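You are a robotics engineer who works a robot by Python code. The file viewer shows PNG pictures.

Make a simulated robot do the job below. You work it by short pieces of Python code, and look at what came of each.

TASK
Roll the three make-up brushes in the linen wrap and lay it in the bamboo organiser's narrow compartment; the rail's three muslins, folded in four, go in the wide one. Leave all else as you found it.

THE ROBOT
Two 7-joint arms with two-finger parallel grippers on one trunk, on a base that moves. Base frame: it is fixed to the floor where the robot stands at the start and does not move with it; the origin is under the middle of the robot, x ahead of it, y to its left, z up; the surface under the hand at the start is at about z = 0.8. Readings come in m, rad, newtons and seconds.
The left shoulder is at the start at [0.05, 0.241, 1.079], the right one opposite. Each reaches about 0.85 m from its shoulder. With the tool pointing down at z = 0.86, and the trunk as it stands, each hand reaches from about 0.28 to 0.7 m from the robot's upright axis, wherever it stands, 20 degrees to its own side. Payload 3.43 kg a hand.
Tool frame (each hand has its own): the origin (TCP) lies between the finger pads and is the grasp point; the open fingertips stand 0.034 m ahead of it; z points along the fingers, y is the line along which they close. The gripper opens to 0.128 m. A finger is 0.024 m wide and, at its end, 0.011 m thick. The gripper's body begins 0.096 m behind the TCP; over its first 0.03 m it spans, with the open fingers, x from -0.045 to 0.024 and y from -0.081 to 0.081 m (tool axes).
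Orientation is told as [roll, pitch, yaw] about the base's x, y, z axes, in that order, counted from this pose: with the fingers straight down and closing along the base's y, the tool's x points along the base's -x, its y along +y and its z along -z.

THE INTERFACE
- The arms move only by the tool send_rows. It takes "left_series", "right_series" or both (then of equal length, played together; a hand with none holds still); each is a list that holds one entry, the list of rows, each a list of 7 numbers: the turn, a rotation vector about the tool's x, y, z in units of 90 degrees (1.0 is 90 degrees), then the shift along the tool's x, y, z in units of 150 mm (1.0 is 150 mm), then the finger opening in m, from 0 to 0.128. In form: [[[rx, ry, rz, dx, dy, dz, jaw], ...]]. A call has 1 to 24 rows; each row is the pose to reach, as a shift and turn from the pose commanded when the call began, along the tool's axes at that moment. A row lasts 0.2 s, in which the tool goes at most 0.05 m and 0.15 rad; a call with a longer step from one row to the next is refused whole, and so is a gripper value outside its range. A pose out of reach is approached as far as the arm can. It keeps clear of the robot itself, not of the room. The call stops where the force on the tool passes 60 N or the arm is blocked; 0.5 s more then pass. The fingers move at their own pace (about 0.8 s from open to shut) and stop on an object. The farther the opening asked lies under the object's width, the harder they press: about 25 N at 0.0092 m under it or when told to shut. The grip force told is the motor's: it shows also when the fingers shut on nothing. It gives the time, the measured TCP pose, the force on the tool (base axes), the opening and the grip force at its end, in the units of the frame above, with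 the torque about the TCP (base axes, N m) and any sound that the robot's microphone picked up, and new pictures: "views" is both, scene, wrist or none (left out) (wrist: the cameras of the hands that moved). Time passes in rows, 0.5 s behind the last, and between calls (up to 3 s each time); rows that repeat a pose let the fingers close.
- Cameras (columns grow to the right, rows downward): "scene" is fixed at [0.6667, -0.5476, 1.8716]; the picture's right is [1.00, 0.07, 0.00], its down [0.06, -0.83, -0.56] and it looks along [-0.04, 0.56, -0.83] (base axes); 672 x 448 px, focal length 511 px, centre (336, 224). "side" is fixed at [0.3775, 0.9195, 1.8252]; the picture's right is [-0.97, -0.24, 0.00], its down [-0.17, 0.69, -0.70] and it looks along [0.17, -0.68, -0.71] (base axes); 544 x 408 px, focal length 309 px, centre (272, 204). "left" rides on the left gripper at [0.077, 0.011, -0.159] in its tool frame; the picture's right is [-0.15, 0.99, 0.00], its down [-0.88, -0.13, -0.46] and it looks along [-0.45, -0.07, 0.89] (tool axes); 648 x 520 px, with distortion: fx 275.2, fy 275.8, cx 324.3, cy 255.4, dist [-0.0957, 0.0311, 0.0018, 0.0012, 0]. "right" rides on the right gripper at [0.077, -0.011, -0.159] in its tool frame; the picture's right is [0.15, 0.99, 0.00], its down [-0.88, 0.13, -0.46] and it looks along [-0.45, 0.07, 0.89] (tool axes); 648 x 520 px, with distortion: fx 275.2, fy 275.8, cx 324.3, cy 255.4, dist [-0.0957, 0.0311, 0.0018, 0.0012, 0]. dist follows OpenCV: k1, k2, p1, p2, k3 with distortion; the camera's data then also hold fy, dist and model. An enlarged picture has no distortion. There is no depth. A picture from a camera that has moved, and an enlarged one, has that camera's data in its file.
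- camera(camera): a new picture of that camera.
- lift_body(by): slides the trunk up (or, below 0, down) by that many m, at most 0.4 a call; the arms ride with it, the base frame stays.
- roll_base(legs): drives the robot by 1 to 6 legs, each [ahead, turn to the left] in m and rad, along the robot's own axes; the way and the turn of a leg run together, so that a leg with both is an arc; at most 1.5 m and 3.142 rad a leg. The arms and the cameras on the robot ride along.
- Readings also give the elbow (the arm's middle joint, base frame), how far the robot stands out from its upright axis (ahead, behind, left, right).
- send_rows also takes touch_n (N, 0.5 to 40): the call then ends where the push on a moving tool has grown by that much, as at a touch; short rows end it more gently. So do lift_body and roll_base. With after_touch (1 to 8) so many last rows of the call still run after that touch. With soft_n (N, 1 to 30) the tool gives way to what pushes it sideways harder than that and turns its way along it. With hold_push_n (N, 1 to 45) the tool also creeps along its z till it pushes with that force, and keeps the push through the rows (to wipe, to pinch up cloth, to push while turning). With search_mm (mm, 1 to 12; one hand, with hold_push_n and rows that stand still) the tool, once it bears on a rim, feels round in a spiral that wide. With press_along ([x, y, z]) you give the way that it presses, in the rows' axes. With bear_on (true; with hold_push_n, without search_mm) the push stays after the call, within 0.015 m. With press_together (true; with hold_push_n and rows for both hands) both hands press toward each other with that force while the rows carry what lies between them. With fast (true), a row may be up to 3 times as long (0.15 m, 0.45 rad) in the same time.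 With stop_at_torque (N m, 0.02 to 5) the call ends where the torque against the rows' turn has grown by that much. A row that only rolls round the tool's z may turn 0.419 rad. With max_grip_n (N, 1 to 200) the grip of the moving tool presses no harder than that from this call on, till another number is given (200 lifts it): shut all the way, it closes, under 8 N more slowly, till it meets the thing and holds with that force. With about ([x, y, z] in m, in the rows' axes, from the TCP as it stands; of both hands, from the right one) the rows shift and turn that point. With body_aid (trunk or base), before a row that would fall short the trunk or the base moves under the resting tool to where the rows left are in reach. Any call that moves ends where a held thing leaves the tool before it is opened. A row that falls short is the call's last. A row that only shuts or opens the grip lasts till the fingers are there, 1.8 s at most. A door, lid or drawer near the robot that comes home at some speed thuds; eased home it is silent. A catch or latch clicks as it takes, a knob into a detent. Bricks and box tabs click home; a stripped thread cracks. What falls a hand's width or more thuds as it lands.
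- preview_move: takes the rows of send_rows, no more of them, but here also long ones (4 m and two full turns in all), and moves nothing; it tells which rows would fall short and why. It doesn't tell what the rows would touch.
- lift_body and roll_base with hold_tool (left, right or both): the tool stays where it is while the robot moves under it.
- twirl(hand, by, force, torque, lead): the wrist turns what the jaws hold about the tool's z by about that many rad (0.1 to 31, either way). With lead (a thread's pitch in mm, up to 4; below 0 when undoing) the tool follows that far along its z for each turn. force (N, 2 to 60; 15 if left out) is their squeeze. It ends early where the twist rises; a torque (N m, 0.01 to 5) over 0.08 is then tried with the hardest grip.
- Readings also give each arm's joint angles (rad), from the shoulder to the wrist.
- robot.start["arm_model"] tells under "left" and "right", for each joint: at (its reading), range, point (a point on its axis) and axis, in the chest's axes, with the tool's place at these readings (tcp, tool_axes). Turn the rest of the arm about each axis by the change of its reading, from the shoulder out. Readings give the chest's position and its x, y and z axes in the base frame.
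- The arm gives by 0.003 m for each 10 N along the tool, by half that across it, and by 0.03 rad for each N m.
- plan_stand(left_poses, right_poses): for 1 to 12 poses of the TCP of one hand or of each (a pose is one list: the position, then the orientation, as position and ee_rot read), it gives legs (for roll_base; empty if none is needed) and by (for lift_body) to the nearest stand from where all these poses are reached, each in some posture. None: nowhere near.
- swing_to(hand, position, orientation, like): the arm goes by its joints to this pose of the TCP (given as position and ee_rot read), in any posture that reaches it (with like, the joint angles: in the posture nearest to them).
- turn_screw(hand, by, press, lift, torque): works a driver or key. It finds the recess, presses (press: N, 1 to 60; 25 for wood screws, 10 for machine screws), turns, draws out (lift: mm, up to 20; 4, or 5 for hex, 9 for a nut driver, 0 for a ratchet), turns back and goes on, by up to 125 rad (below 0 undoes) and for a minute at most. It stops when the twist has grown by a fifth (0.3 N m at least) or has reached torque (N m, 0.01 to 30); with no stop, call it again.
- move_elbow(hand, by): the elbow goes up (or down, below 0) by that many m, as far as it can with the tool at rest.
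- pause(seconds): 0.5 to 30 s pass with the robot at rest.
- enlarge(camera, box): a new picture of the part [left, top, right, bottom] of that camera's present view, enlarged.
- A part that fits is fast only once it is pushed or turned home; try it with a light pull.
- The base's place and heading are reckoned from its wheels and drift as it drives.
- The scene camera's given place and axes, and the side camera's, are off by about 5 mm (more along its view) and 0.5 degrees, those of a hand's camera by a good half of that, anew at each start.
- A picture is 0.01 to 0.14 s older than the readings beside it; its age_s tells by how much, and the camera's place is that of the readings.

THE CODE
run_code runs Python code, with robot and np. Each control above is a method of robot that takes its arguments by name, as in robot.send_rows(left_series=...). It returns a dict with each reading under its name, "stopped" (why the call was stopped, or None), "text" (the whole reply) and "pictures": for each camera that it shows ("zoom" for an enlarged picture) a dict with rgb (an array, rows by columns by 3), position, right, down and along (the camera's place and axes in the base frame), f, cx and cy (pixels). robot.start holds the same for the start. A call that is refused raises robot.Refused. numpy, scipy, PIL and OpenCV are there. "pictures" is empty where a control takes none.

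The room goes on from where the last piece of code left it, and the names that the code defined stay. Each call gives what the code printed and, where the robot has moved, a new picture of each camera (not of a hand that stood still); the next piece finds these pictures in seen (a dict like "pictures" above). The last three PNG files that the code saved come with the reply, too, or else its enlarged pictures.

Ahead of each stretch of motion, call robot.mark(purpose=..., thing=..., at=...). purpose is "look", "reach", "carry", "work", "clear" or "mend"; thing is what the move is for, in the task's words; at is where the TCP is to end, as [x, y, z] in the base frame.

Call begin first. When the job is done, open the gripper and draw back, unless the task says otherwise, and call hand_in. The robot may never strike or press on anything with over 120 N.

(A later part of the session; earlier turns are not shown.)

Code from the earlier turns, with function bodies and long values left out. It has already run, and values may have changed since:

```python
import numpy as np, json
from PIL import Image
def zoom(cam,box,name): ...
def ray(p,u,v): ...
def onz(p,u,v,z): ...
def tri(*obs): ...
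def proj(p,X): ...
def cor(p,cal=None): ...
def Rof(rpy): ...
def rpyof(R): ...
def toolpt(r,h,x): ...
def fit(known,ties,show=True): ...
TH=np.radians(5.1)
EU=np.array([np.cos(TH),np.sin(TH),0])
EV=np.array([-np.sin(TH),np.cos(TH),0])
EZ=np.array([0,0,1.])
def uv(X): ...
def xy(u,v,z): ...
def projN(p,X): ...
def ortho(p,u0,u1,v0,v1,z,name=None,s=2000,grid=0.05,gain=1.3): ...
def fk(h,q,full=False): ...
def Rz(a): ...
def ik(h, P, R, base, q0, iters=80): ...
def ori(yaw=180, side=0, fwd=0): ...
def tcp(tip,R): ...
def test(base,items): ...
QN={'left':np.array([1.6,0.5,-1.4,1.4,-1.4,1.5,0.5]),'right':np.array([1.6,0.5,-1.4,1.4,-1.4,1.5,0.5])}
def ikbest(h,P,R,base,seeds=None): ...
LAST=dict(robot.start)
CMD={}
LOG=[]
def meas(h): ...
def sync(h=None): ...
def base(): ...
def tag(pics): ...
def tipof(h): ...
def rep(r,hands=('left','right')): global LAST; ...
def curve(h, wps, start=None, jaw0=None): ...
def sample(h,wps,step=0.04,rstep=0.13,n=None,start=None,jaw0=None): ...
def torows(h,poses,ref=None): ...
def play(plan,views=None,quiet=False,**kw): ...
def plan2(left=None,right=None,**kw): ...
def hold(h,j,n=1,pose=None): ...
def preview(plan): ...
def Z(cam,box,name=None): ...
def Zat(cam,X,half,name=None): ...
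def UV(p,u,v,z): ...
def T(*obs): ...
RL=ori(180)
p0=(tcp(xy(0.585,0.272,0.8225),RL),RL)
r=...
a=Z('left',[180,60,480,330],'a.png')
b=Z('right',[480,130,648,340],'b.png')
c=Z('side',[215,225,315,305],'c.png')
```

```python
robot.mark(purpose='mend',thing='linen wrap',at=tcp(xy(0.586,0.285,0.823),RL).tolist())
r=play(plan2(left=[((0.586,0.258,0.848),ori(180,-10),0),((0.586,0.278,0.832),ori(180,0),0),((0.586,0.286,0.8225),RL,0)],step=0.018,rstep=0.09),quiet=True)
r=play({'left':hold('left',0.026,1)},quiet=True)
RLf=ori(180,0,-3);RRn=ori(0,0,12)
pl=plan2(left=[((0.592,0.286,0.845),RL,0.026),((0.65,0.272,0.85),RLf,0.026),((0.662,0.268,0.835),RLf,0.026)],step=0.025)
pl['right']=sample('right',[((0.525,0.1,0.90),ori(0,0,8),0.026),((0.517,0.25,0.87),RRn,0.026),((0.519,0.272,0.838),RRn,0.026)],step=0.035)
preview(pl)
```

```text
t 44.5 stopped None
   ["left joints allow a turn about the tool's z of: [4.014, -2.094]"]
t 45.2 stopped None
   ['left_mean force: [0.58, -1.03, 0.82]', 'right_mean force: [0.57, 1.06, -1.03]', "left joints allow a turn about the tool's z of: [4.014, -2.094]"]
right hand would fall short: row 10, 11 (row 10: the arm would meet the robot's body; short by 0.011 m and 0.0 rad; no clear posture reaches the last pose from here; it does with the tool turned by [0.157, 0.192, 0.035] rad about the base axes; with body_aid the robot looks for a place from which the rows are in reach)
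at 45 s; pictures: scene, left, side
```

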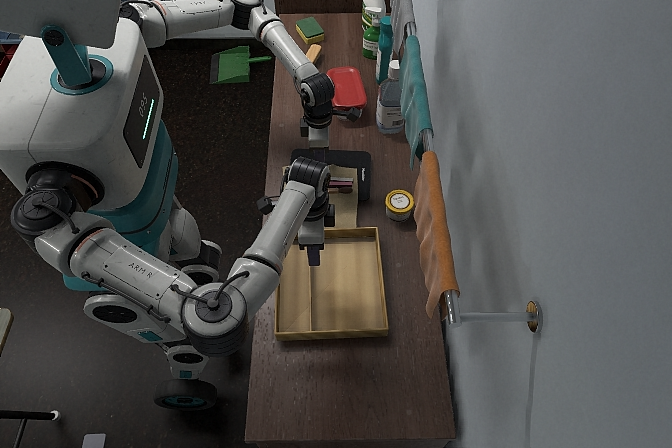

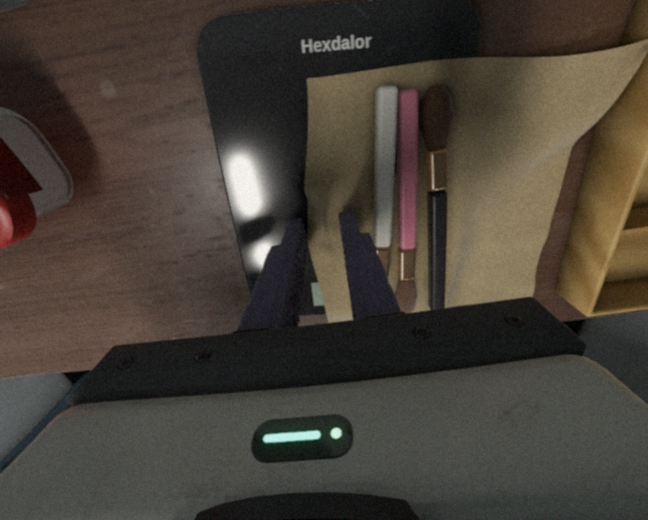

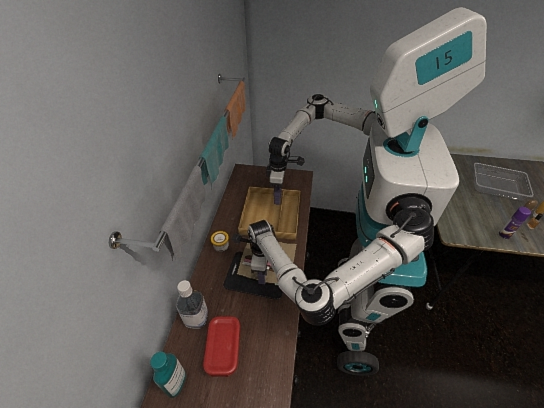

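```python
def segd(a,b,c,d):
    t=np.linspace(0,1,15)[:,None];A=a+(b-a)*t;C=c+(d-c)*t
    return np.linalg.norm(A[:,None]-C[None],axis=2).min()
def caps(h,q,B):
    p,r,pts,_=fk(h,q,True);W=lambda x:Rz(B[2])@x+[B[0],B[1],B[3]];t=lambda x:W(p+r@np.array(x))
    return [(W(pts[1]),W(pts[3]),0.055),(W(pts[3]),W(pts[5]),0.048),(W(pts[5]),t([0,0,-0.15]),0.052),(t([-0.01,-0.05,-0.12]),t([-0.01,0.05,-0.12]),0.036),(t([0,0,-0.1]),t([0,0,0.03]),0.014),(t([0.085,0,-0.17]),t([0.05,0,-0.18]),0.022),(t([-0.05,0,-0.14]),t([-0.05,0,-0.16]),0.02)]
def pair(B,L,R,name=''):
    out=[];cs=[]
    for h,(tp,Rr) in (('left',L),('right',R)):
        q,e,mg,el=ik(h,tcp(xy(*tp),Rr),Rr,B,QN[h]+np.r_[np.zeros(6),-1.5 if Rr[:,0]@EU<-0.5 or Rr[:,0]@EV*(1 if h=='left' else -1)<-0.5 else 0],60);cs.append(caps(h,q,B))
        out.append('%s e%.3f m%.2f q2 %.2f q4 %.2f q7 %.2f'%(h[0],e,mg,q[1],q[3],q[6]))
    d=min(segd(a[0],a[1],b[0],b[1])-a[2]-b[2] for a in cs[0] for b in cs[1])
    print(name,out,'clear %.3f'%d)
B=base()
for i in (7,8,9,10): print(i+1,ik('right',*pl['right'][i][:2],B,LAST['right_joint angles'])[0])
for dh in (8,14):
    Bq=(B[0],B[1],TH+np.radians(dh),B[3]);print(dh,'L far')
    for v,z,sd in ((0.272,0.82,0),(0.2,0.84,-25),(0.115,0.8,0),(0.27,0.835,10)):
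        pair(Bq,((0.662,v,z),ori(180,sd,0)),((0.519,v,z),ori(0,sd,10)),str(v))
for dh in (25,35):
    Bq=(B[0],B[1],TH+np.radians(dh),B[3]);print(dh,'R far')
    for v,z,sd in ((0.272,0.82,0),(0.2,0.84,-25),(0.115,0.8,0),(0.27,0.835,10)):
        pair(Bq,((0.519,v,z),ori(0,sd,10)),((0.662,v,z),ori(180,sd,0)),str(v))
```

```text
8 [ 1.571  -0.1602 -1.7916  1.5322 -1.7515  1.378  -1.4031]
9 [ 1.5137 -0.2649 -1.7798  1.4027 -1.7997  1.3975 -1.4194]
10 [ 1.4185 -0.3438 -1.7748  1.2675 -1.8759  1.4029 -1.4612]
11 [ 1.3752 -0.3665 -1.7753  1.2168 -1.9105  1.3988 -1.4816]
8 L far
0.272 ['l e0.000 m0.67 q2 0.31 q4 1.15 q7 0.72', 'r e0.000 m0.18 q2 -0.22 q4 1.31 q7 -1.40'] clear 0.021
0.2 ['l e0.000 m0.17 q2 -0.24 q4 0.70 q7 0.85', 'r e0.000 m0.56 q2 0.40 q4 1.96 q7 -1.29'] clear 0.033
0.115 ['l e0.000 m0.27 q2 -0.13 q4 0.79 q7 0.81', 'r e0.000 m0.66 q2 0.27 q4 1.86 q7 -1.30'] clear 0.034
0.27 ['l e0.000 m0.72 q2 0.42 q4 1.18 q7 0.61', 'r e0.000 m0.03 q2 -0.38 q4 1.09 q7 -1.51'] clear 0.009
14 L far
0.272 ['l e0.000 m0.53 q2 0.12 q4 0.96 q7 0.61', 'r e0.000 m0.30 q2 -0.10 q4 1.42 q7 -1.30'] clear 0.007
0.2 ['l e0.062 m0.02 q2 -0.38 q4 0.38 q7 0.66', 'r e0.000 m0.47 q2 0.52 q4 2.05 q7 -1.22'] clear 0.038
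0.115 ['l e0.000 m0.04 q2 -0.36 q4 0.49 q7 0.63', 'r e0.000 m0.56 q2 0.39 q4 1.95 q7 -1.22'] clear 0.010
0.27 ['l e0.000 m0.63 q2 0.23 q4 1.01 q7 0.51', 'r e0.000 m0.15 q2 -0.25 q4 1.22 q7 -1.40'] clear -0.005
25 R far
0.272 ['l e0.000 m0.69 q2 0.29 q4 1.75 q7 -2.02', 'r e0.000 m0.54 q2 0.14 q4 0.98 q7 1.29'] clear 0.034
0.2 ['l e0.000 m0.12 q2 -0.28 q4 1.45 q7 -1.82', 'r e0.000 m0.90 q2 0.75 q4 1.61 q7 1.25'] clear 0.034
0.115 ['l e0.000 m0.24 q2 -0.16 q4 1.49 q7 -1.82', 'r e0.000 m0.69 q2 0.65 q4 1.52 q7 1.34'] clear 0.034
0.27 ['l e0.000 m0.74 q2 0.42 q4 1.78 q7 -2.15', 'r e0.000 m0.35 q2 -0.06 q4 0.70 q7 1.21'] clear 0.034
35 R far
0.272 ['l e0.000 m0.47 q2 0.07 q4 1.57 q7 -2.17', 'r e0.000 m0.67 q2 0.44 q4 1.26 q7 1.45'] clear 0.034
0.2 ['l e0.031 m0.02 q2 -0.38 q4 1.29 q7 -1.99', 'r e0.000 m0.72 q2 1.02 q4 1.79 q7 1.34'] clear 0.032
0.115 ['l e0.000 m0.07 q2 -0.33 q4 1.33 q7 -1.99', 'r e0.000 m0.69 q2 0.93 q4 1.71 q7 1.43'] clear 0.034
0.27 ['l e0.000 m0.59 q2 0.19 q4 1.59 q7 -2.30', 'r e0.000 m0.52 q2 0.28 q4 1.07 q7 1.41'] clear 0.034
at 45 s; pictures: none, as the robot has not moved
```

```python
def turned(pose,dh):
    B=np.r_[LAST['robot x, y, heading'][:2],0];M=Rz(-np.radians(dh));P,R,j=pose
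    return (B+M@(P-B),M@R,j)
def W(t,R,j=0.026): return (tcp(xy(*t),R),R,j)
def pv(L,R,dh=0):
    preview({'left':[turned(W(*x),dh) for x in L],'right':[turned(W(*x),dh) for x in R]})
for dh in (6,9):
    seq=[(0.272,0.85,0),(0.272,0.82,0),(0.24,0.86,-10),(0.19,0.84,-25),(0.15,0.87,-10),(0.115,0.8,0),(0.18,0.89,0),(0.27,0.835,5)]
    L=[((0.65,0.29,0.87),ori(180))]+[((0.662,v,z),ori(180,sd,0)) for v,z,sd in seq]
    R=[((0.52,0.1,0.9),ori(0,0,10))]+[((0.519,v,z),ori(0,sd,10)) for v,z,sd in seq]
    pv(L,R,dh)
```

```text
right hand would fall short: row 9 (row 9: the arm would meet the robot's body; short by 0.003 m and 0.0 rad; the last pose is in reach with the trunk moved by -0.05 m; with body_aid the robot looks for a place from which the rows are in reach)
left hand would fall short: row 5 (row 5: the arm would meet the robot's body; short by 0.004 m and 0.017 rad; another posture of the arm reaches the last pose; with body_aid the robot looks for a place from which the rows are in reach)
at 45 s; pictures: scene, side
```

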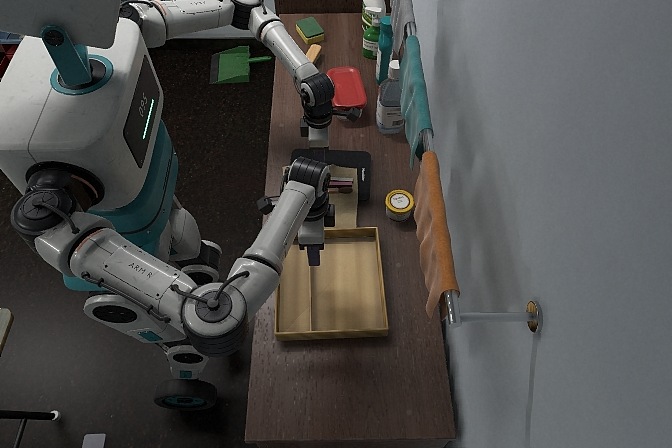

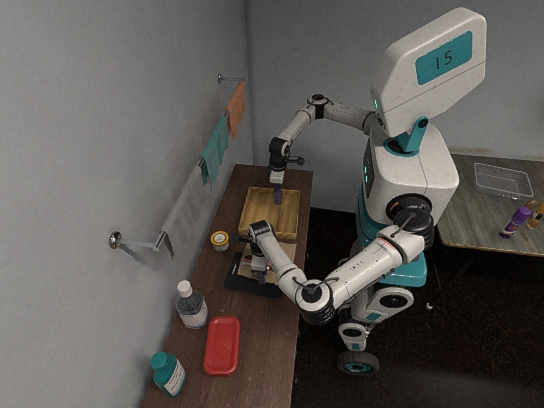

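```python
robot.mark(purpose='reach',thing='linen wrap',at=tcp(xy(0.662,0.268,0.835),RL).tolist())
r=play(plan2(left=[((0.592,0.282,0.85),RL,0.026),((0.64,0.235,0.865),ori(174),0.026)],step=0.025),quiet=True)
r=rep(robot.roll_base(legs=[[0.0,np.radians(7.2)]]));sync();print(base())
RLf=ori(180,0,0);RRn=ori(0,0,10)
pl=plan2(left=[((0.655,0.275,0.855),RLf,0.026),((0.663,0.268,0.835),RLf,0.026)],step=0.02)
pl['right']=sample('right',[((0.53,0.14,0.895),ori(0,0,8),0.026),((0.518,0.255,0.865),RRn,0.026),((0.519,0.272,0.838),RRn,0.026)],step=0.035)
preview(pl)
```

```text
t 46.6 stopped None
   ["left joints allow a turn about the tool's z of: [3.84, -2.094]"]
t 47.8 stopped None
  left tip [0.6168 0.2976 0.8622] rot [  -0.2   -0.3 -173.7] F [0.9, -0.9, 0.3] w 0.0254 g 0.0 q [ 1.34  0.52 -1.5   1.47 -1.76  1.51  0.84]
  right tip [0.5876 0.0167 0.9102] rot [ 0.   0.  12.3] F [0.7, 0.8, -1.2] w 0.031 g 0.1 q [ 1.51  0.61 -1.62  1.8  -1.64  1.5  -1.94]
(0.1228, 0.0977, 0.223, 1.2192)
every row is in reach
at 48 s; pictures: scene, right, left, side
```

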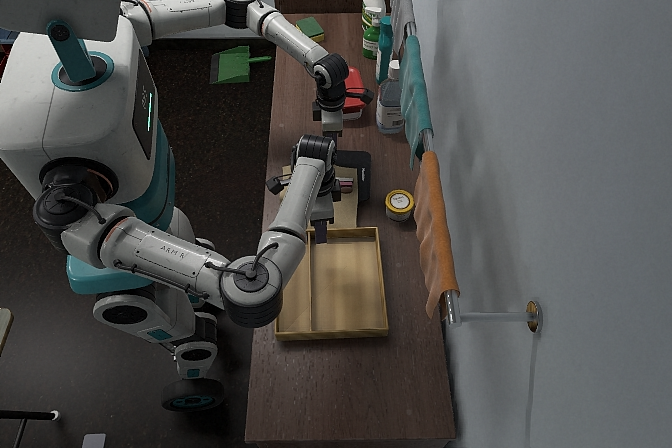

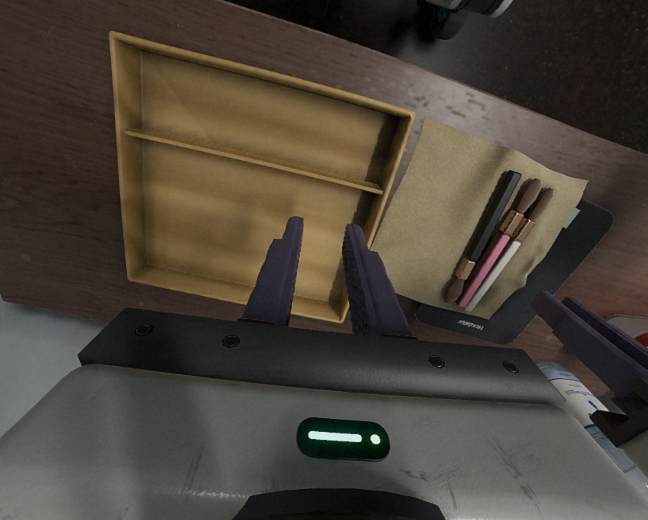

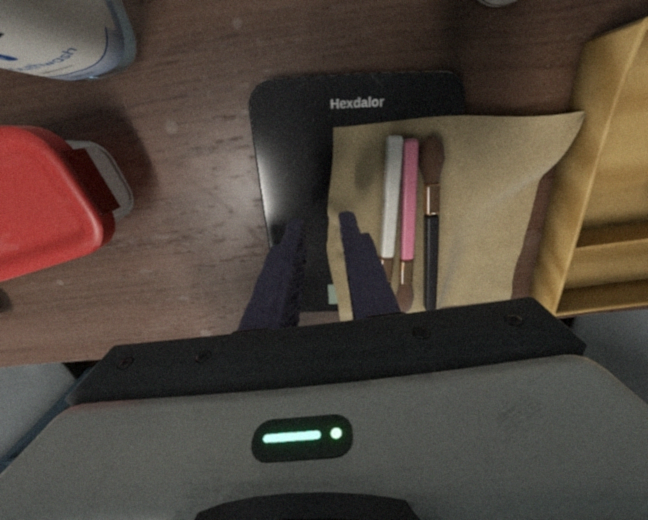

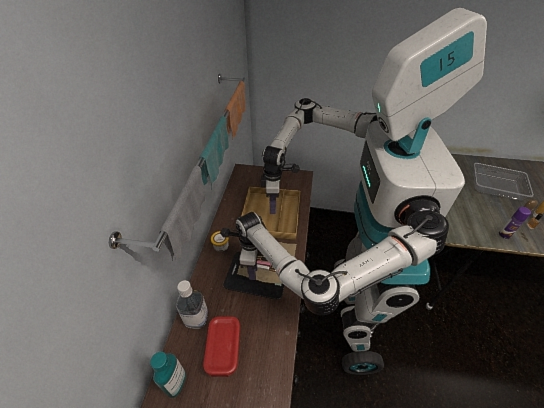

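```python
a=Z('left',[270,70,600,335]);b=Z('right',[350,100,630,345])
i1=ortho(a,0.46,0.74,0.05,0.37,0.820,None,s=2000,grid=0.02);i2=ortho(b,0.46,0.74,0.05,0.37,0.820,None,s=2000,grid=0.02)
Image.fromarray(np.hstack([i1,i2])).save('o.png')
```

```text
at 48 s; pictures: o.png
```

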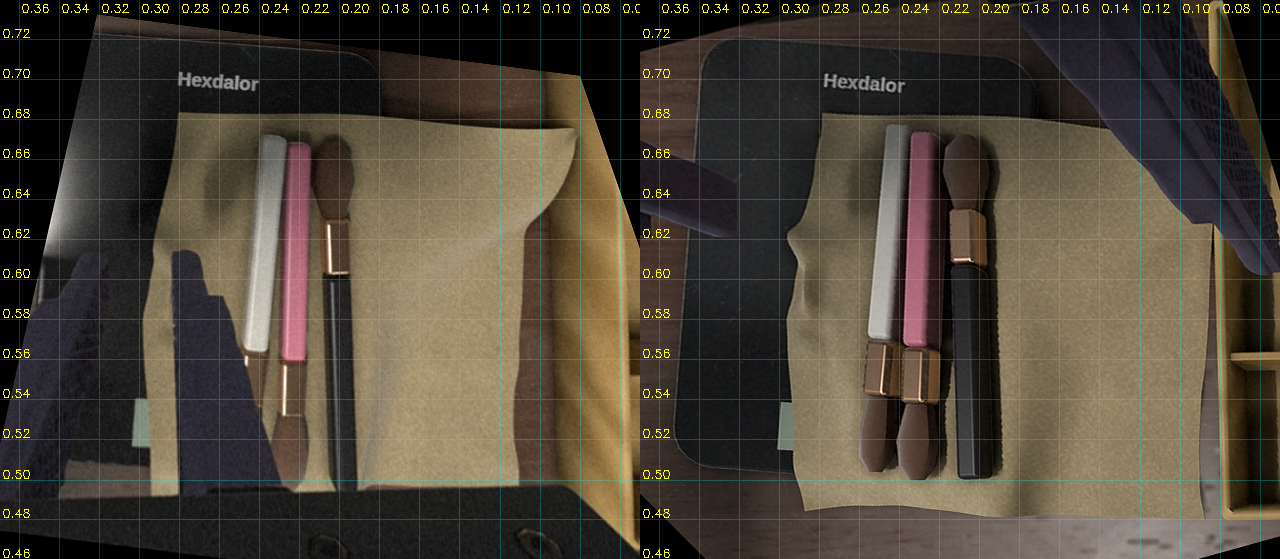

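```python
RRn=ori(0,-1,8)
robot.mark(purpose='reach',thing='linen wrap',at=tcp(xy(0.662,0.2675,0.824),RLf).tolist())
pl=plan2(left=[((0.655,0.272,0.85),RLf,0.022),((0.662,0.2675,0.825),RLf,0.022)],step=0.015)
pl['right']=sample('right',[((0.53,0.14,0.895),ori(0,0,8),0.022),((0.518,0.26,0.862),RRn,0.022),((0.519,0.278,0.827),RRn,0.022)],step=0.033)
preview(pl)
r=play(pl)
a=Z('left',[200,100,480,330],'a.png');b=Z('right',[190,100,470,330],'b.png')
```

```text
every row is in reach
t 50.4 stopped None
  left tip [0.6621 0.2674 0.825 ] rot [  -0.2    0.  -174.5] F [-0.6, -0.7, 0.4] w 0.0226 g 0.1 q [ 1.3   0.31 -1.52  1.16 -1.79  1.44  0.72]
  right tip [0.5191 0.2779 0.8268] rot [ 0.9 -8.2  4.9] F [1.6, 0.6, -1.2] w 0.021 g 0.0 q [ 1.35 -0.22 -1.74  1.28 -1.89  1.39 -1.45]
   ["left joints allow a turn about the tool's z of: [3.665, -2.269]", "right joints allow a turn about the tool's z of: [4.014, -1.571]"]
at 50 s; pictures: scene, right, left, side, a.png, b.png
```

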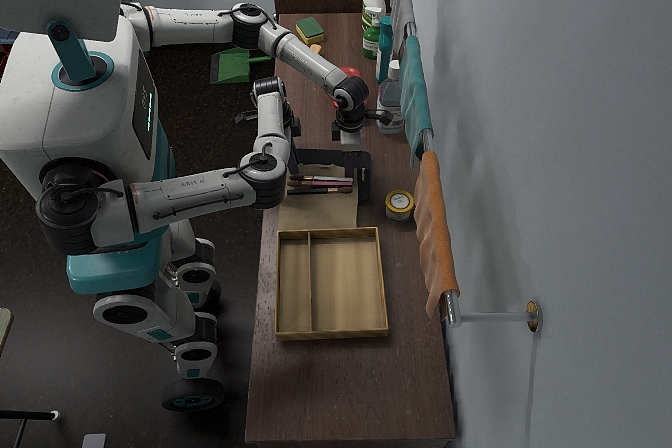

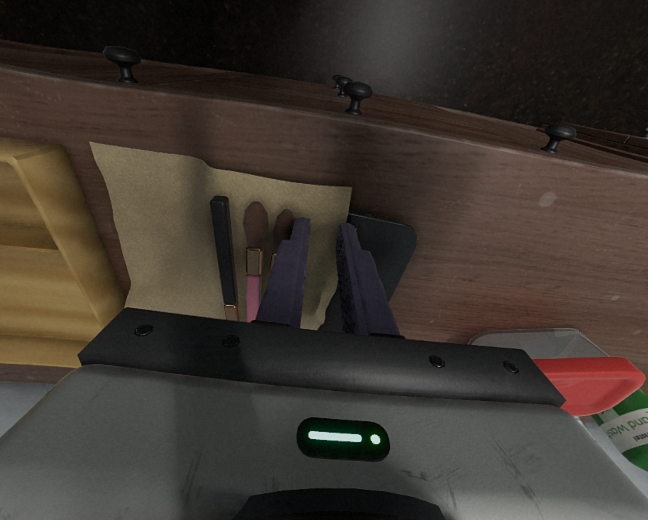

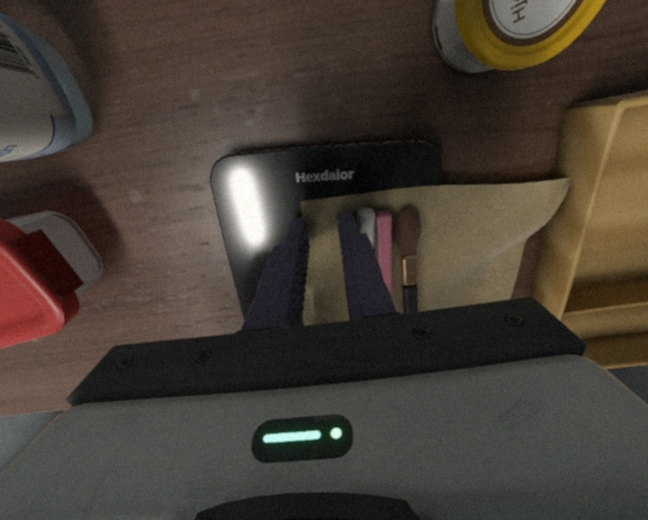

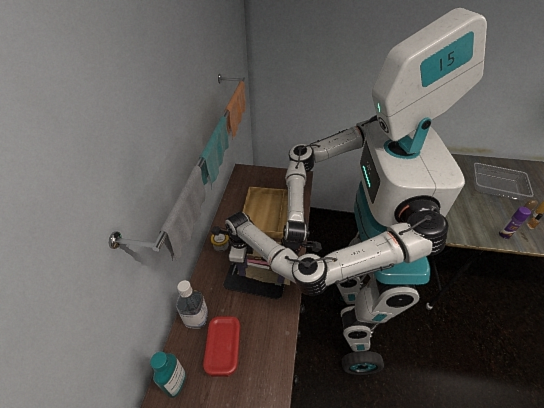

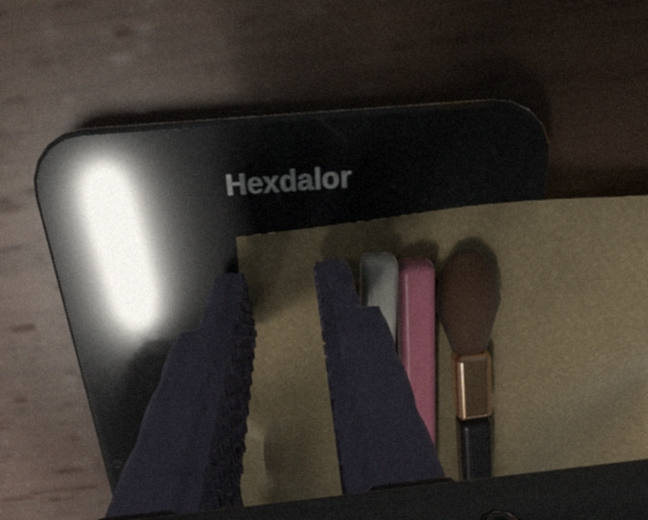

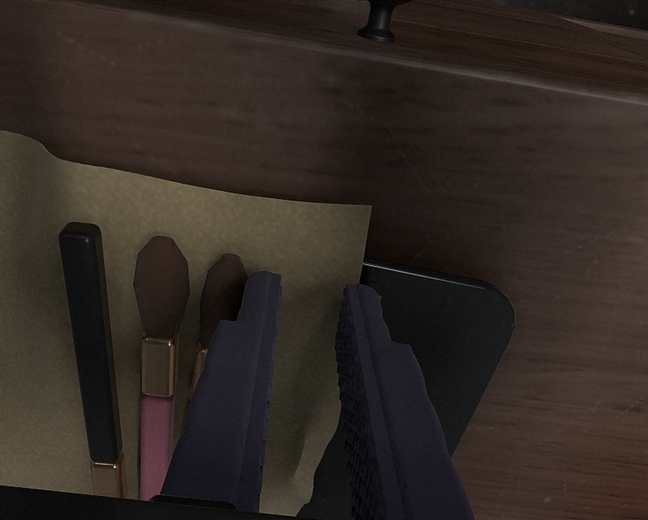

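```python
pL=(tcp(xy(0.662,0.267,0.8215),RLf),RLf);pR=(tcp(xy(0.519,0.2775,0.8235),RRn),RRn)
r=play({'left':hold('left',0.022,4,pL)+hold('left',0.0,2,pL),'right':hold('right',0.022,4,pR)+hold('right',0.0,2,pR)},hold_push_n=5,max_grip_n=25)
a=Z('left',[200,100,480,330],'a.png');b=Z('right',[190,100,470,330],'b.png');c=Z('scene',[270,140,390,230],'c.png')
```

```text
t 56.7 stopped None
  left tip [0.6621 0.2657 0.8194] rot [   0.     0.  -175.1] F [-1.4, -2.2, 5.5] w 0.0055 g 5.7 q [ 1.29  0.31 -1.53  1.14 -1.79  1.42  0.71]
  right tip [0.5198 0.2772 0.8201] rot [ 0.8 -7.9  4.9] F [2.0, 0.5, 3.4] w 0.002 g 4.2 q [ 1.34 -0.22 -1.75  1.26 -1.89  1.38 -1.46]
   ['left_mean force: [-0.94, -2.04, 4.86]', 'right_mean force: [1.82, 0.31, 5.15]', "left joints allow a turn about the tool's z of: [3.665, -2.269]", "right joints allow a turn about the tool's z of: [4.014, -1.571]"]
  resync left [ 0.0003 -0.0013 -0.0021]
  resync right [ 0.0009 -0.0001 -0.0034]
at 57 s; pictures: scene, right, left, side, a.png, b.png, c.png
```

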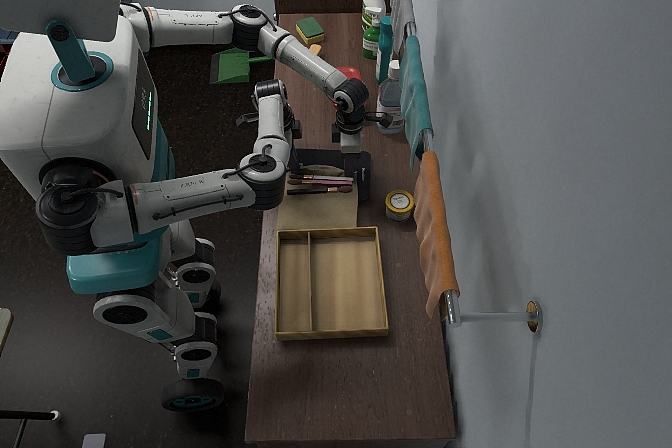

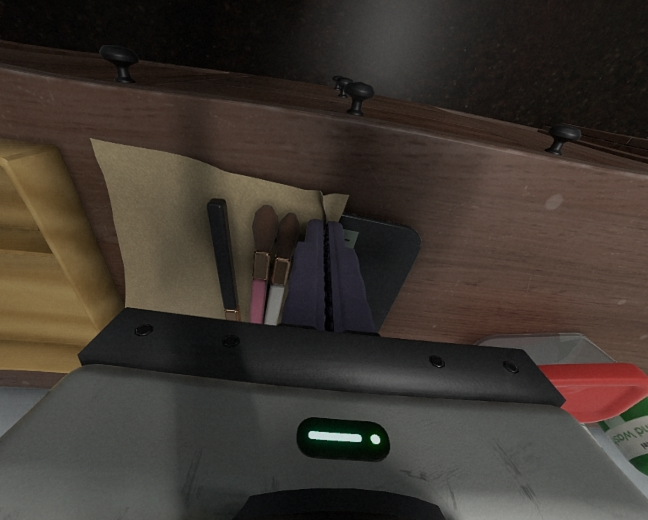

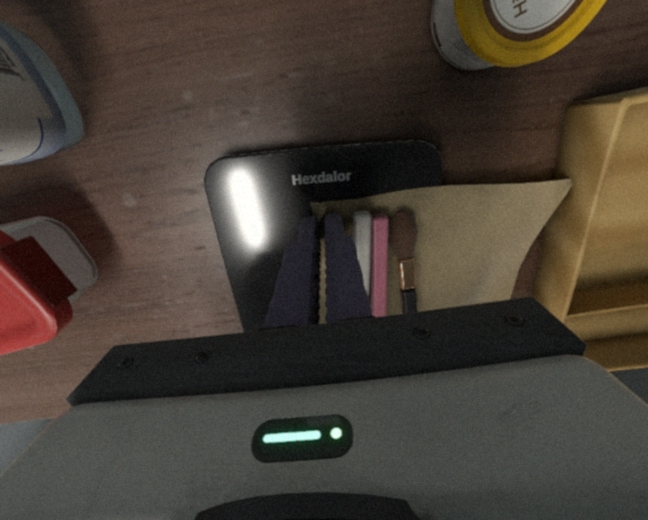

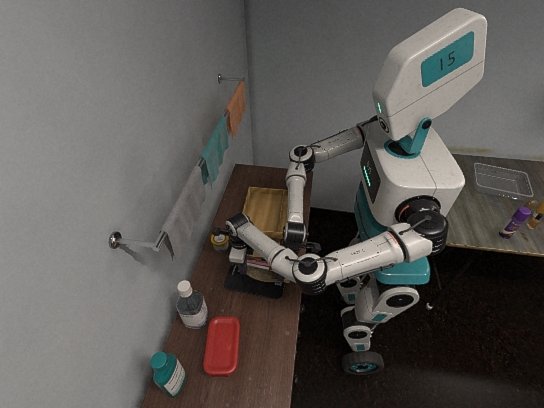

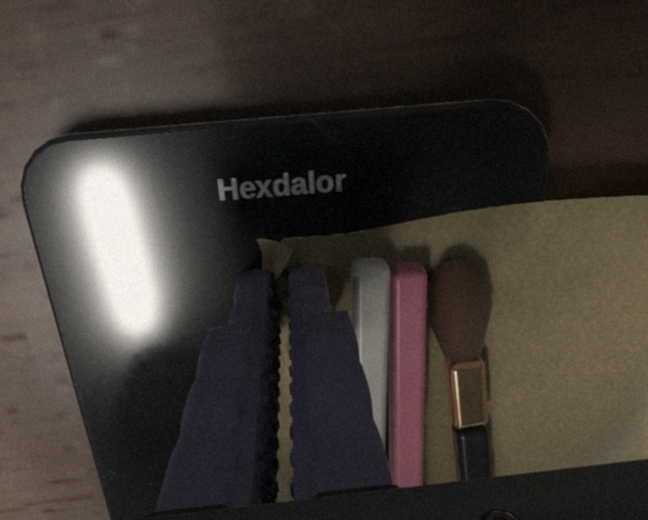

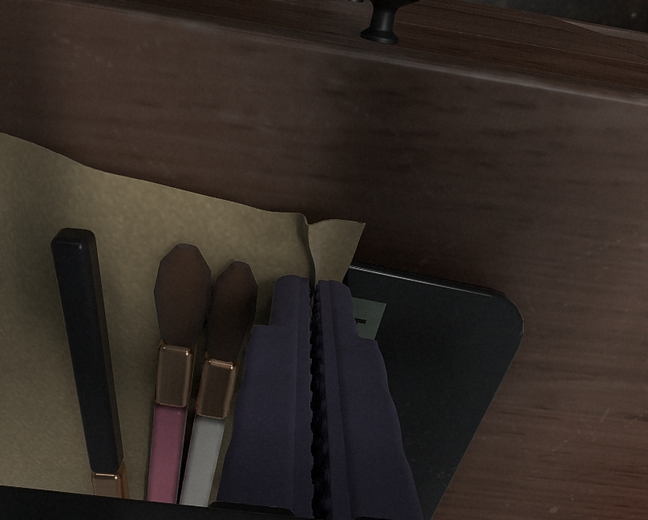

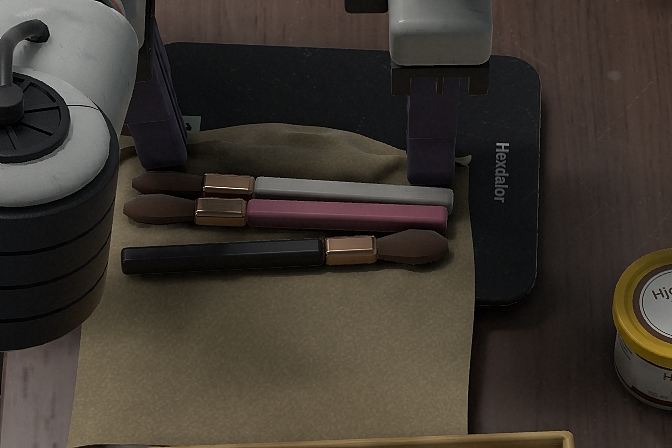

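```python
PL,RL_=CMD['left'];PR,RR_=CMD['right']
r=play({'left':hold('left',0.0,2,(PL+EZ*0.001,RL_)),'right':hold('right',0.0,2,(PR+EZ*0.001,RR_))},max_grip_n=200)
c=Z('scene',[270,140,390,230],'c.png')
ortho(c,0.46,0.74,0.09,0.37,0.825,'o.png',s=2200,grid=0.02)
```

```text
t 57.2 stopped None
  left tip [0.6621 0.2657 0.8194] rot [   0.     0.  -175.1] F [-1.5, -2.3, 5.5] w 0.0055 g 5.8 q [ 1.29  0.31 -1.53  1.14 -1.79  1.42  0.71]
  right tip [0.5198 0.2772 0.8202] rot [ 0.8 -7.9  4.9] F [2.0, 0.7, 1.4] w 0.002 g 3.9 q [ 1.34 -0.22 -1.75  1.26 -1.89  1.38 -1.46]
   ["left joints allow a turn about the tool's z of: [3.665, -2.269]", "right joints allow a turn about the tool's z of: [4.014, -1.571]"]
at 57 s; pictures: scene, side, c.png, o.png
```

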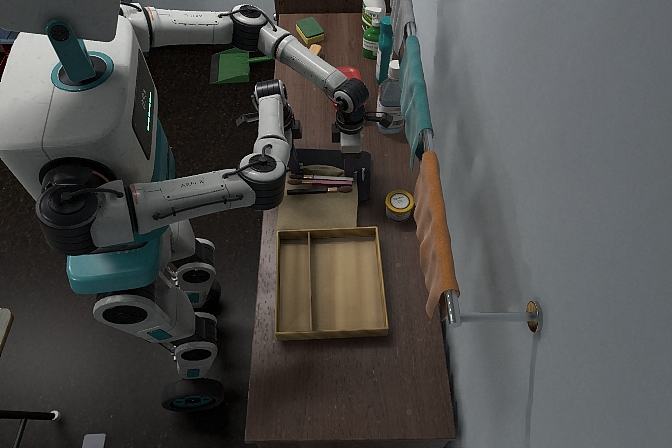

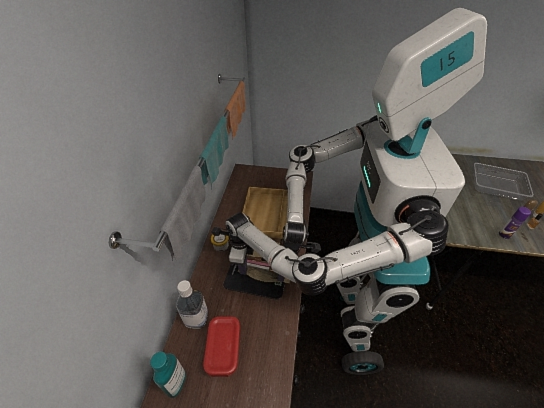

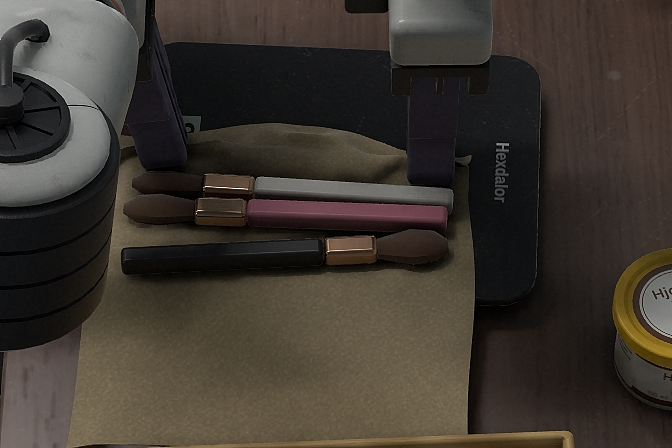

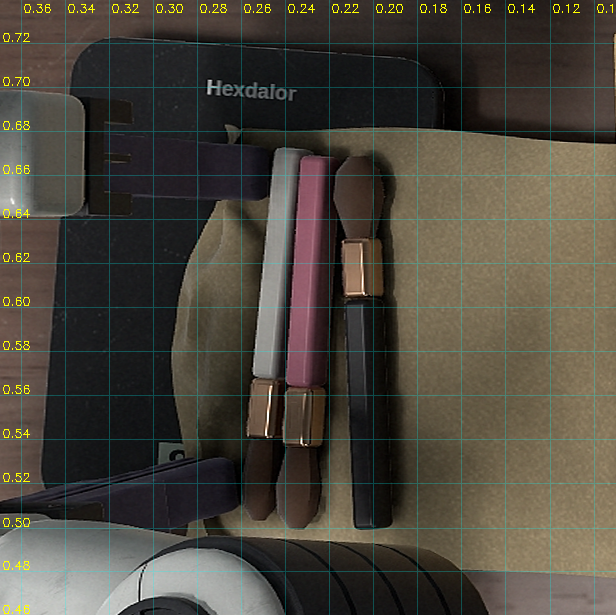

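```python
for l in LOG[-2:]: print(l['text']);print('---')
print(torows('left',hold('left',0.0,1)))
a=Z('left',[280,180,370,300],'a.png');b=Z('right',[280,170,380,290],'b.png')
```

```text
time: 56.7
left_position: [0.6359, 0.3235, 0.8534]
left_ee_rot: [0.0, 0.0, -3.056]
left_contact_force: [-1.4, -2.2, 5.5]
left_mean force: [-0.94, -2.04, 4.86]
left_wrist_torque: [0.21, -0.25, 0.03]
left_gripper_width: 0.0055
left_gripper_force: 5.7
left_joint angles: [1.293, 0.307, -1.527, 1.141, -1.794, 1.424, 0.709]
left_elbow: [0.385, 0.481, 1.137]
right_position: [0.4885, 0.3214, 0.8538]
right_ee_rot: [0.014, -0.138, 0.085]
right_contact_force: [2.0, 0.5, 3.4]
right_mean force: [1.82, 0.31, 5.15]
right_wrist_torque: [-0.38, 0.45, -0.1]
right_gripper_width: 0.002
right_gripper_force: 4.2
right_joint angles: [1.339, -0.222, -1.751, 1.26, -1.89, 1.381, -1.459]
right_elbow: [0.488, 0.023, 1.147]
left joints allow a turn about the tool's z of: [3.665, -2.269]
right joints allow a turn about the tool's z of: [4.014, -1.571]
trunk travel left (down, up): [-0.39, 0.011]
robot x, y, heading: [0.1244, 0.0955, 0.223]
stands out: [0.65, 0.28, 0.38, 0.3]
chest position: [0.1222, 0.0971, 1.2192]
chest axes: [[0.9752, 0.2214, 0.0008], [-0.2214, 0.9752, 0.0003], [-0.0007, -0.0005, 1.0]]
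---
time: 57.2
left_position: [0.6359, 0.3235, 0.8534]
left_ee_rot: [0.0, 0.0, -3.056]
left_contact_force: [-1.5, -2.3, 5.5]
left_wrist_torque: [0.21, -0.26, 0.03]
left_gripper_width: 0.0055
left_gripper_force: 5.8
left_joint angles: [1.293, 0.307, -1.527, 1.143, -1.794, 1.424, 0.709]
left_elbow: [0.385, 0.481, 1.137]
right_position: [0.4885, 0.3214, 0.8539]
right_ee_rot: [0.014, -0.138, 0.085]
right_contact_force: [2.0, 0.7, 1.4]
right_wrist_torque: [-0.37, 0.44, -0.09]
right_gripper_width: 0.002
right_gripper_force: 3.9
right_joint angles: [1.339, -0.222, -1.752, 1.26, -1.89, 1.382, -1.459]
right_elbow: [0.488, 0.023, 1.147]
left joints allow a turn about the tool's z of: [3.665, -2.269]
right joints allow a turn about the tool's z of: [4.014, -1.571]
trunk travel left (down, up): [-0.39, 0.011]
robot x, y, heading: [0.1244, 0.0955, 0.223]
stands out: [0.65, 0.28, 0.38, 0.3]
chest position: [0.1223, 0.0972, 1.2192]
chest axes: [[0.9752, 0.2215, 0.0006], [-0.2215, 0.9752, 0.0002], [-0.0006, -0.0004, 1.0]]
---
[[0.0, 0.0, 0.0, 0.0, 0.0, 0.0, 0.0]]
at 57 s; pictures: a.png, b.png
```

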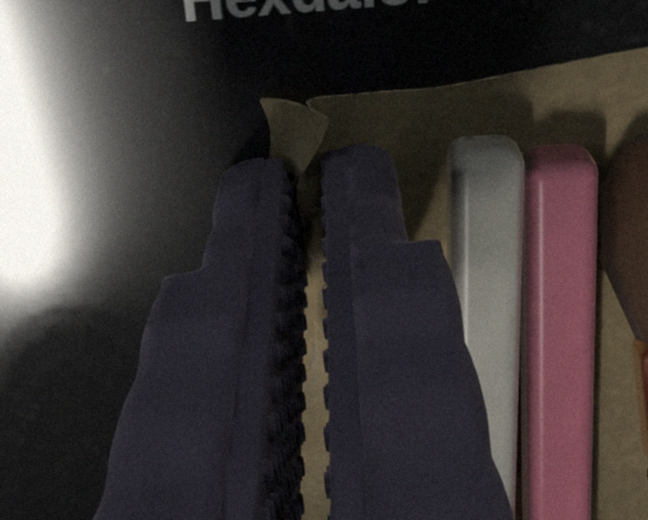

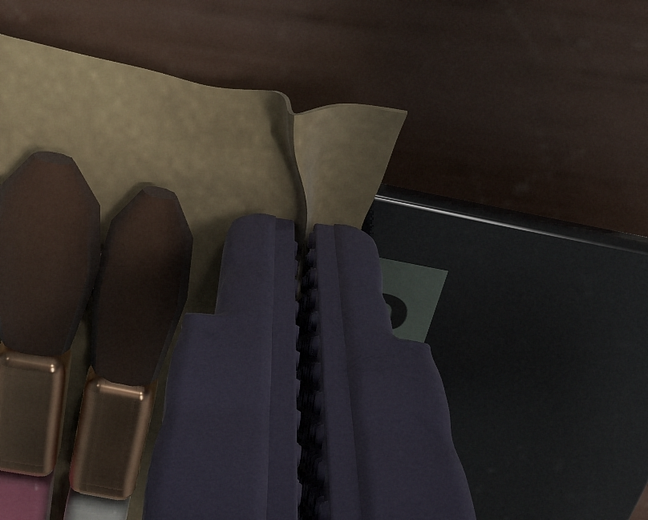

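```python
robot.mark(purpose='work',thing='linen wrap',at=tcp(xy(0.664,0.295,0.826),ori(180,-6)).tolist())
pl=plan2(left=[((0.6625,0.268,0.825),ori(180,-1),0),((0.664,0.297,0.826),ori(180,-6),0)],
         right=[((0.519,0.279,0.826),ori(0,-2,8),0),((0.517,0.299,0.827),ori(0,-7,8),0)],step=0.009)
preview(pl)
r=play(pl)
c=Z('scene',[270,135,390,225],'c.png');a=Z('left',[200,100,480,330],'a.png');b=Z('right',[190,100,470,330],'b.png')
```

```text
every row is in reach
t 58.7 stopped None
  left tip [0.664  0.2981 0.824 ] rot [  -5.8    0.1 -174.7] F [-0.1, -2.4, -0.7] w 0.0055 g 5.0 q [ 1.32  0.32 -1.57  1.15 -1.83  1.47  0.72]
  right tip [0.5168 0.2992 0.8248] rot [ 7.1 -8.   4. ] F [2.2, -0.2, -1.6] w 0.0019 g 4.1 q [ 1.33 -0.19 -1.73  1.31 -1.93  1.3  -1.42]
   ["left joints allow a turn about the tool's z of: [3.665, -2.269]", "right joints allow a turn about the tool's z of: [3.84, -1.571]"]
at 59 s; pictures: scene, right, left, side, c.png, a.png, b.png
```

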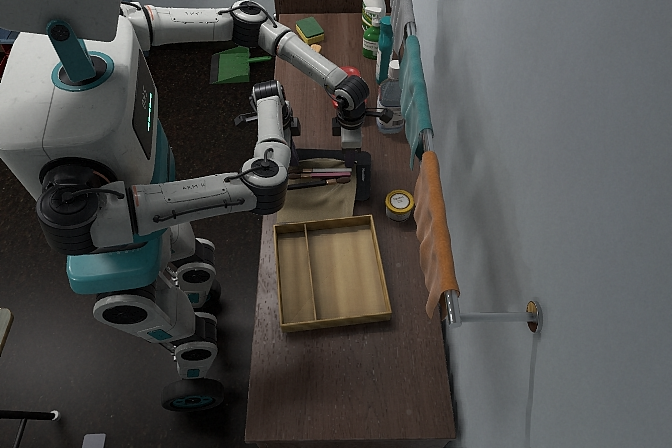

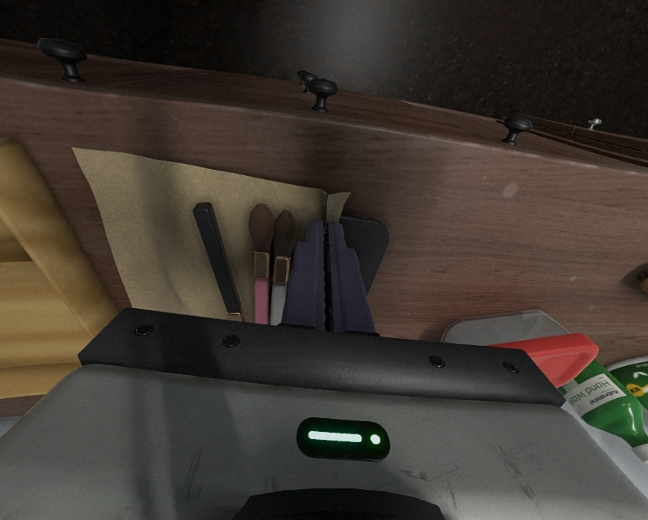

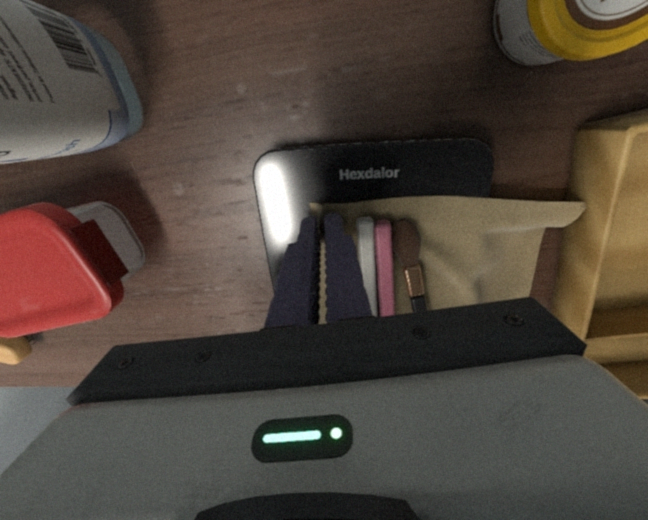

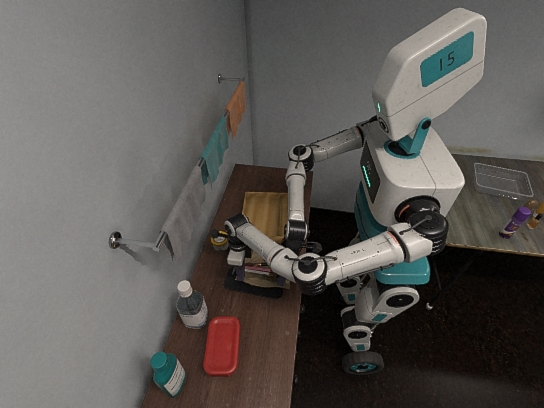

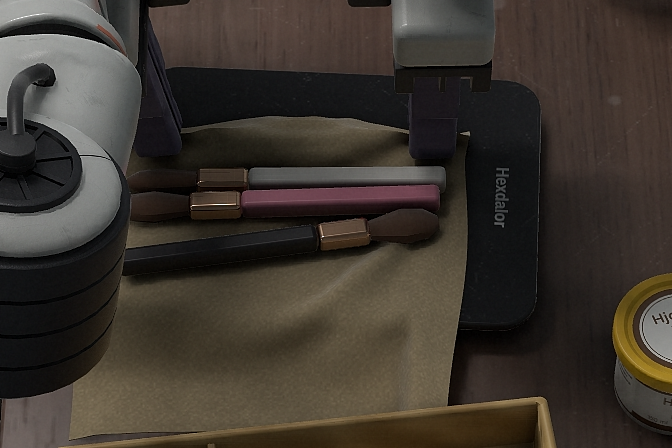

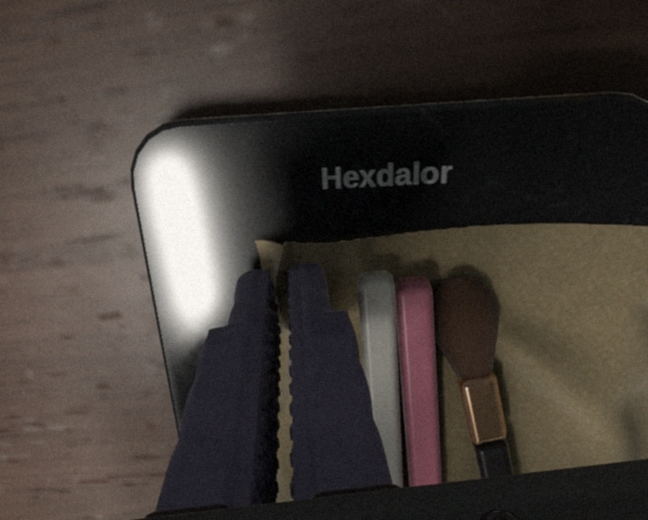

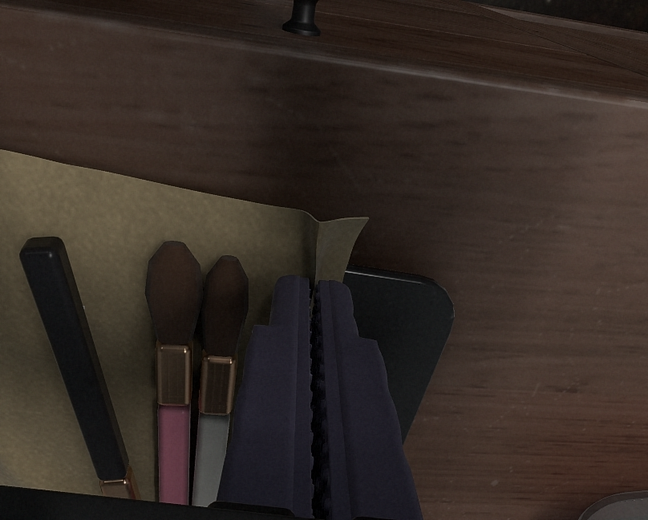

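```python
a=Z('left',[500,140,630,270],'a.png');b=Z('side',[228,215,288,260],'b.png');c=Z('scene',[320,195,400,250],'c.png')
```

```text
at 59 s; pictures: a.png, b.png, c.png
```

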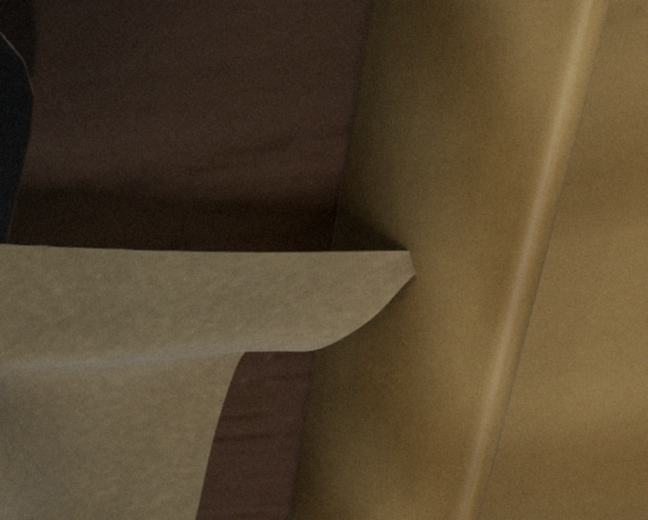

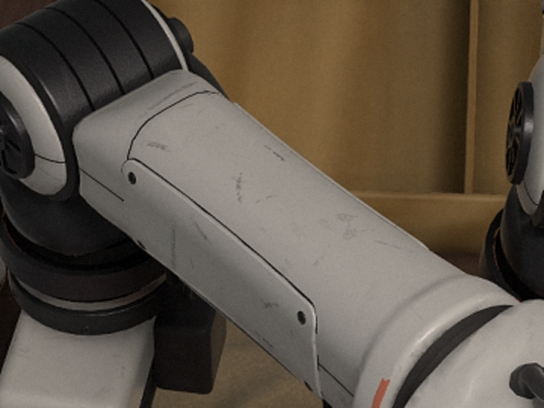

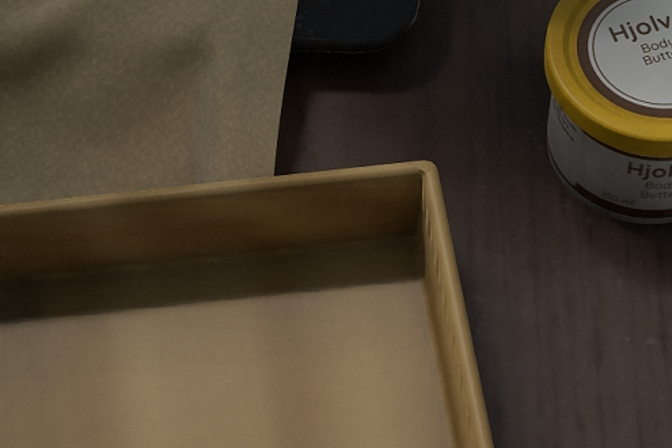

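```python
c=Z('scene',[265,135,400,225])
ortho(c,0.46,0.74,0.09,0.37,0.826,'o.png',s=2200,grid=0.02)
d=Z('scene',[255,200,455,335],'d.png')
print('snag',UV(a,411,262,0.817))
```

```text
snag [0.6627 0.1113 0.817 ]
at 59 s; pictures: o.png, d.png
```

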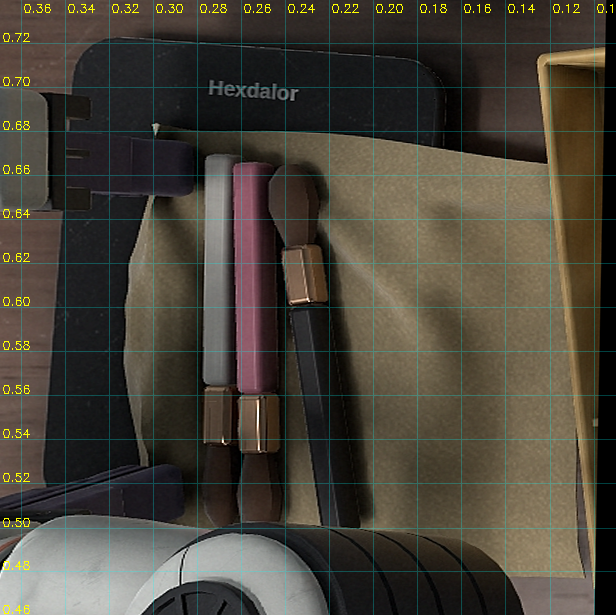

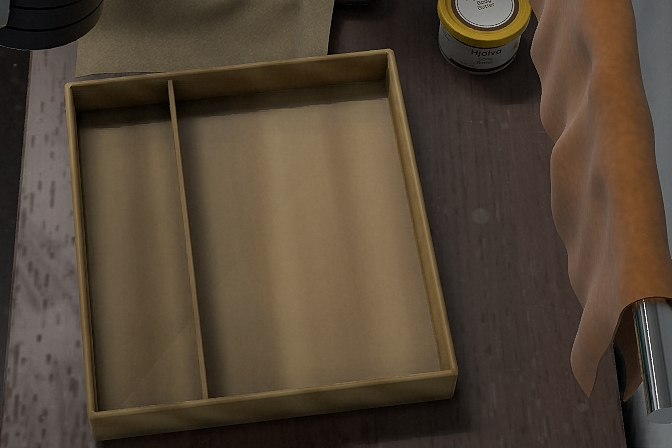

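```python
arc=[(0.293,0.843,-6),(0.275,0.862,-9),(0.247,0.869,-13),(0.222,0.858,-17),(0.209,0.843,-18)]
robot.mark(purpose='work',thing='linen wrap',at=tcp(xy(0.665,0.209,0.843),ori(180,-18)).tolist())
pl=plan2(left=[((0.665,v,z),ori(180,s),0) for v,z,s in arc],right=[((0.515,v,z),ori(0,s,8),0) for v,z,s in arc],step=0.011)
preview(pl)
r=play(pl)
c=Z('scene',[270,140,390,230],'c.png');a=Z('left',[200,100,480,330],'a.png');b=Z('right',[190,100,470,330],'b.png')
```

```text
every row is in reach
t 61.8 stopped None
  left tip [0.6647 0.2101 0.8407] rot [ -18.    -0.1 -174.7] F [-0.8, 0.6, 0.7] w 0.002 g 25.0 q [ 1.36 -0.07 -1.66  0.87 -1.89  1.62  0.85]
  right tip [0.5147 0.2092 0.8402] rot [18.1 -7.6  2.9] F [1.8, -1.3, -1.2] w 0.002 g 3.9 q [ 1.32  0.26 -1.72  1.85 -2.07  1.16 -1.31]
   ["left joints allow a turn about the tool's z of: [3.84, -2.269]", "right joints allow a turn about the tool's z of: [5.061, -2.094]"]
at 62 s; pictures: scene, right, left, side, c.png, a.png, b.png
```

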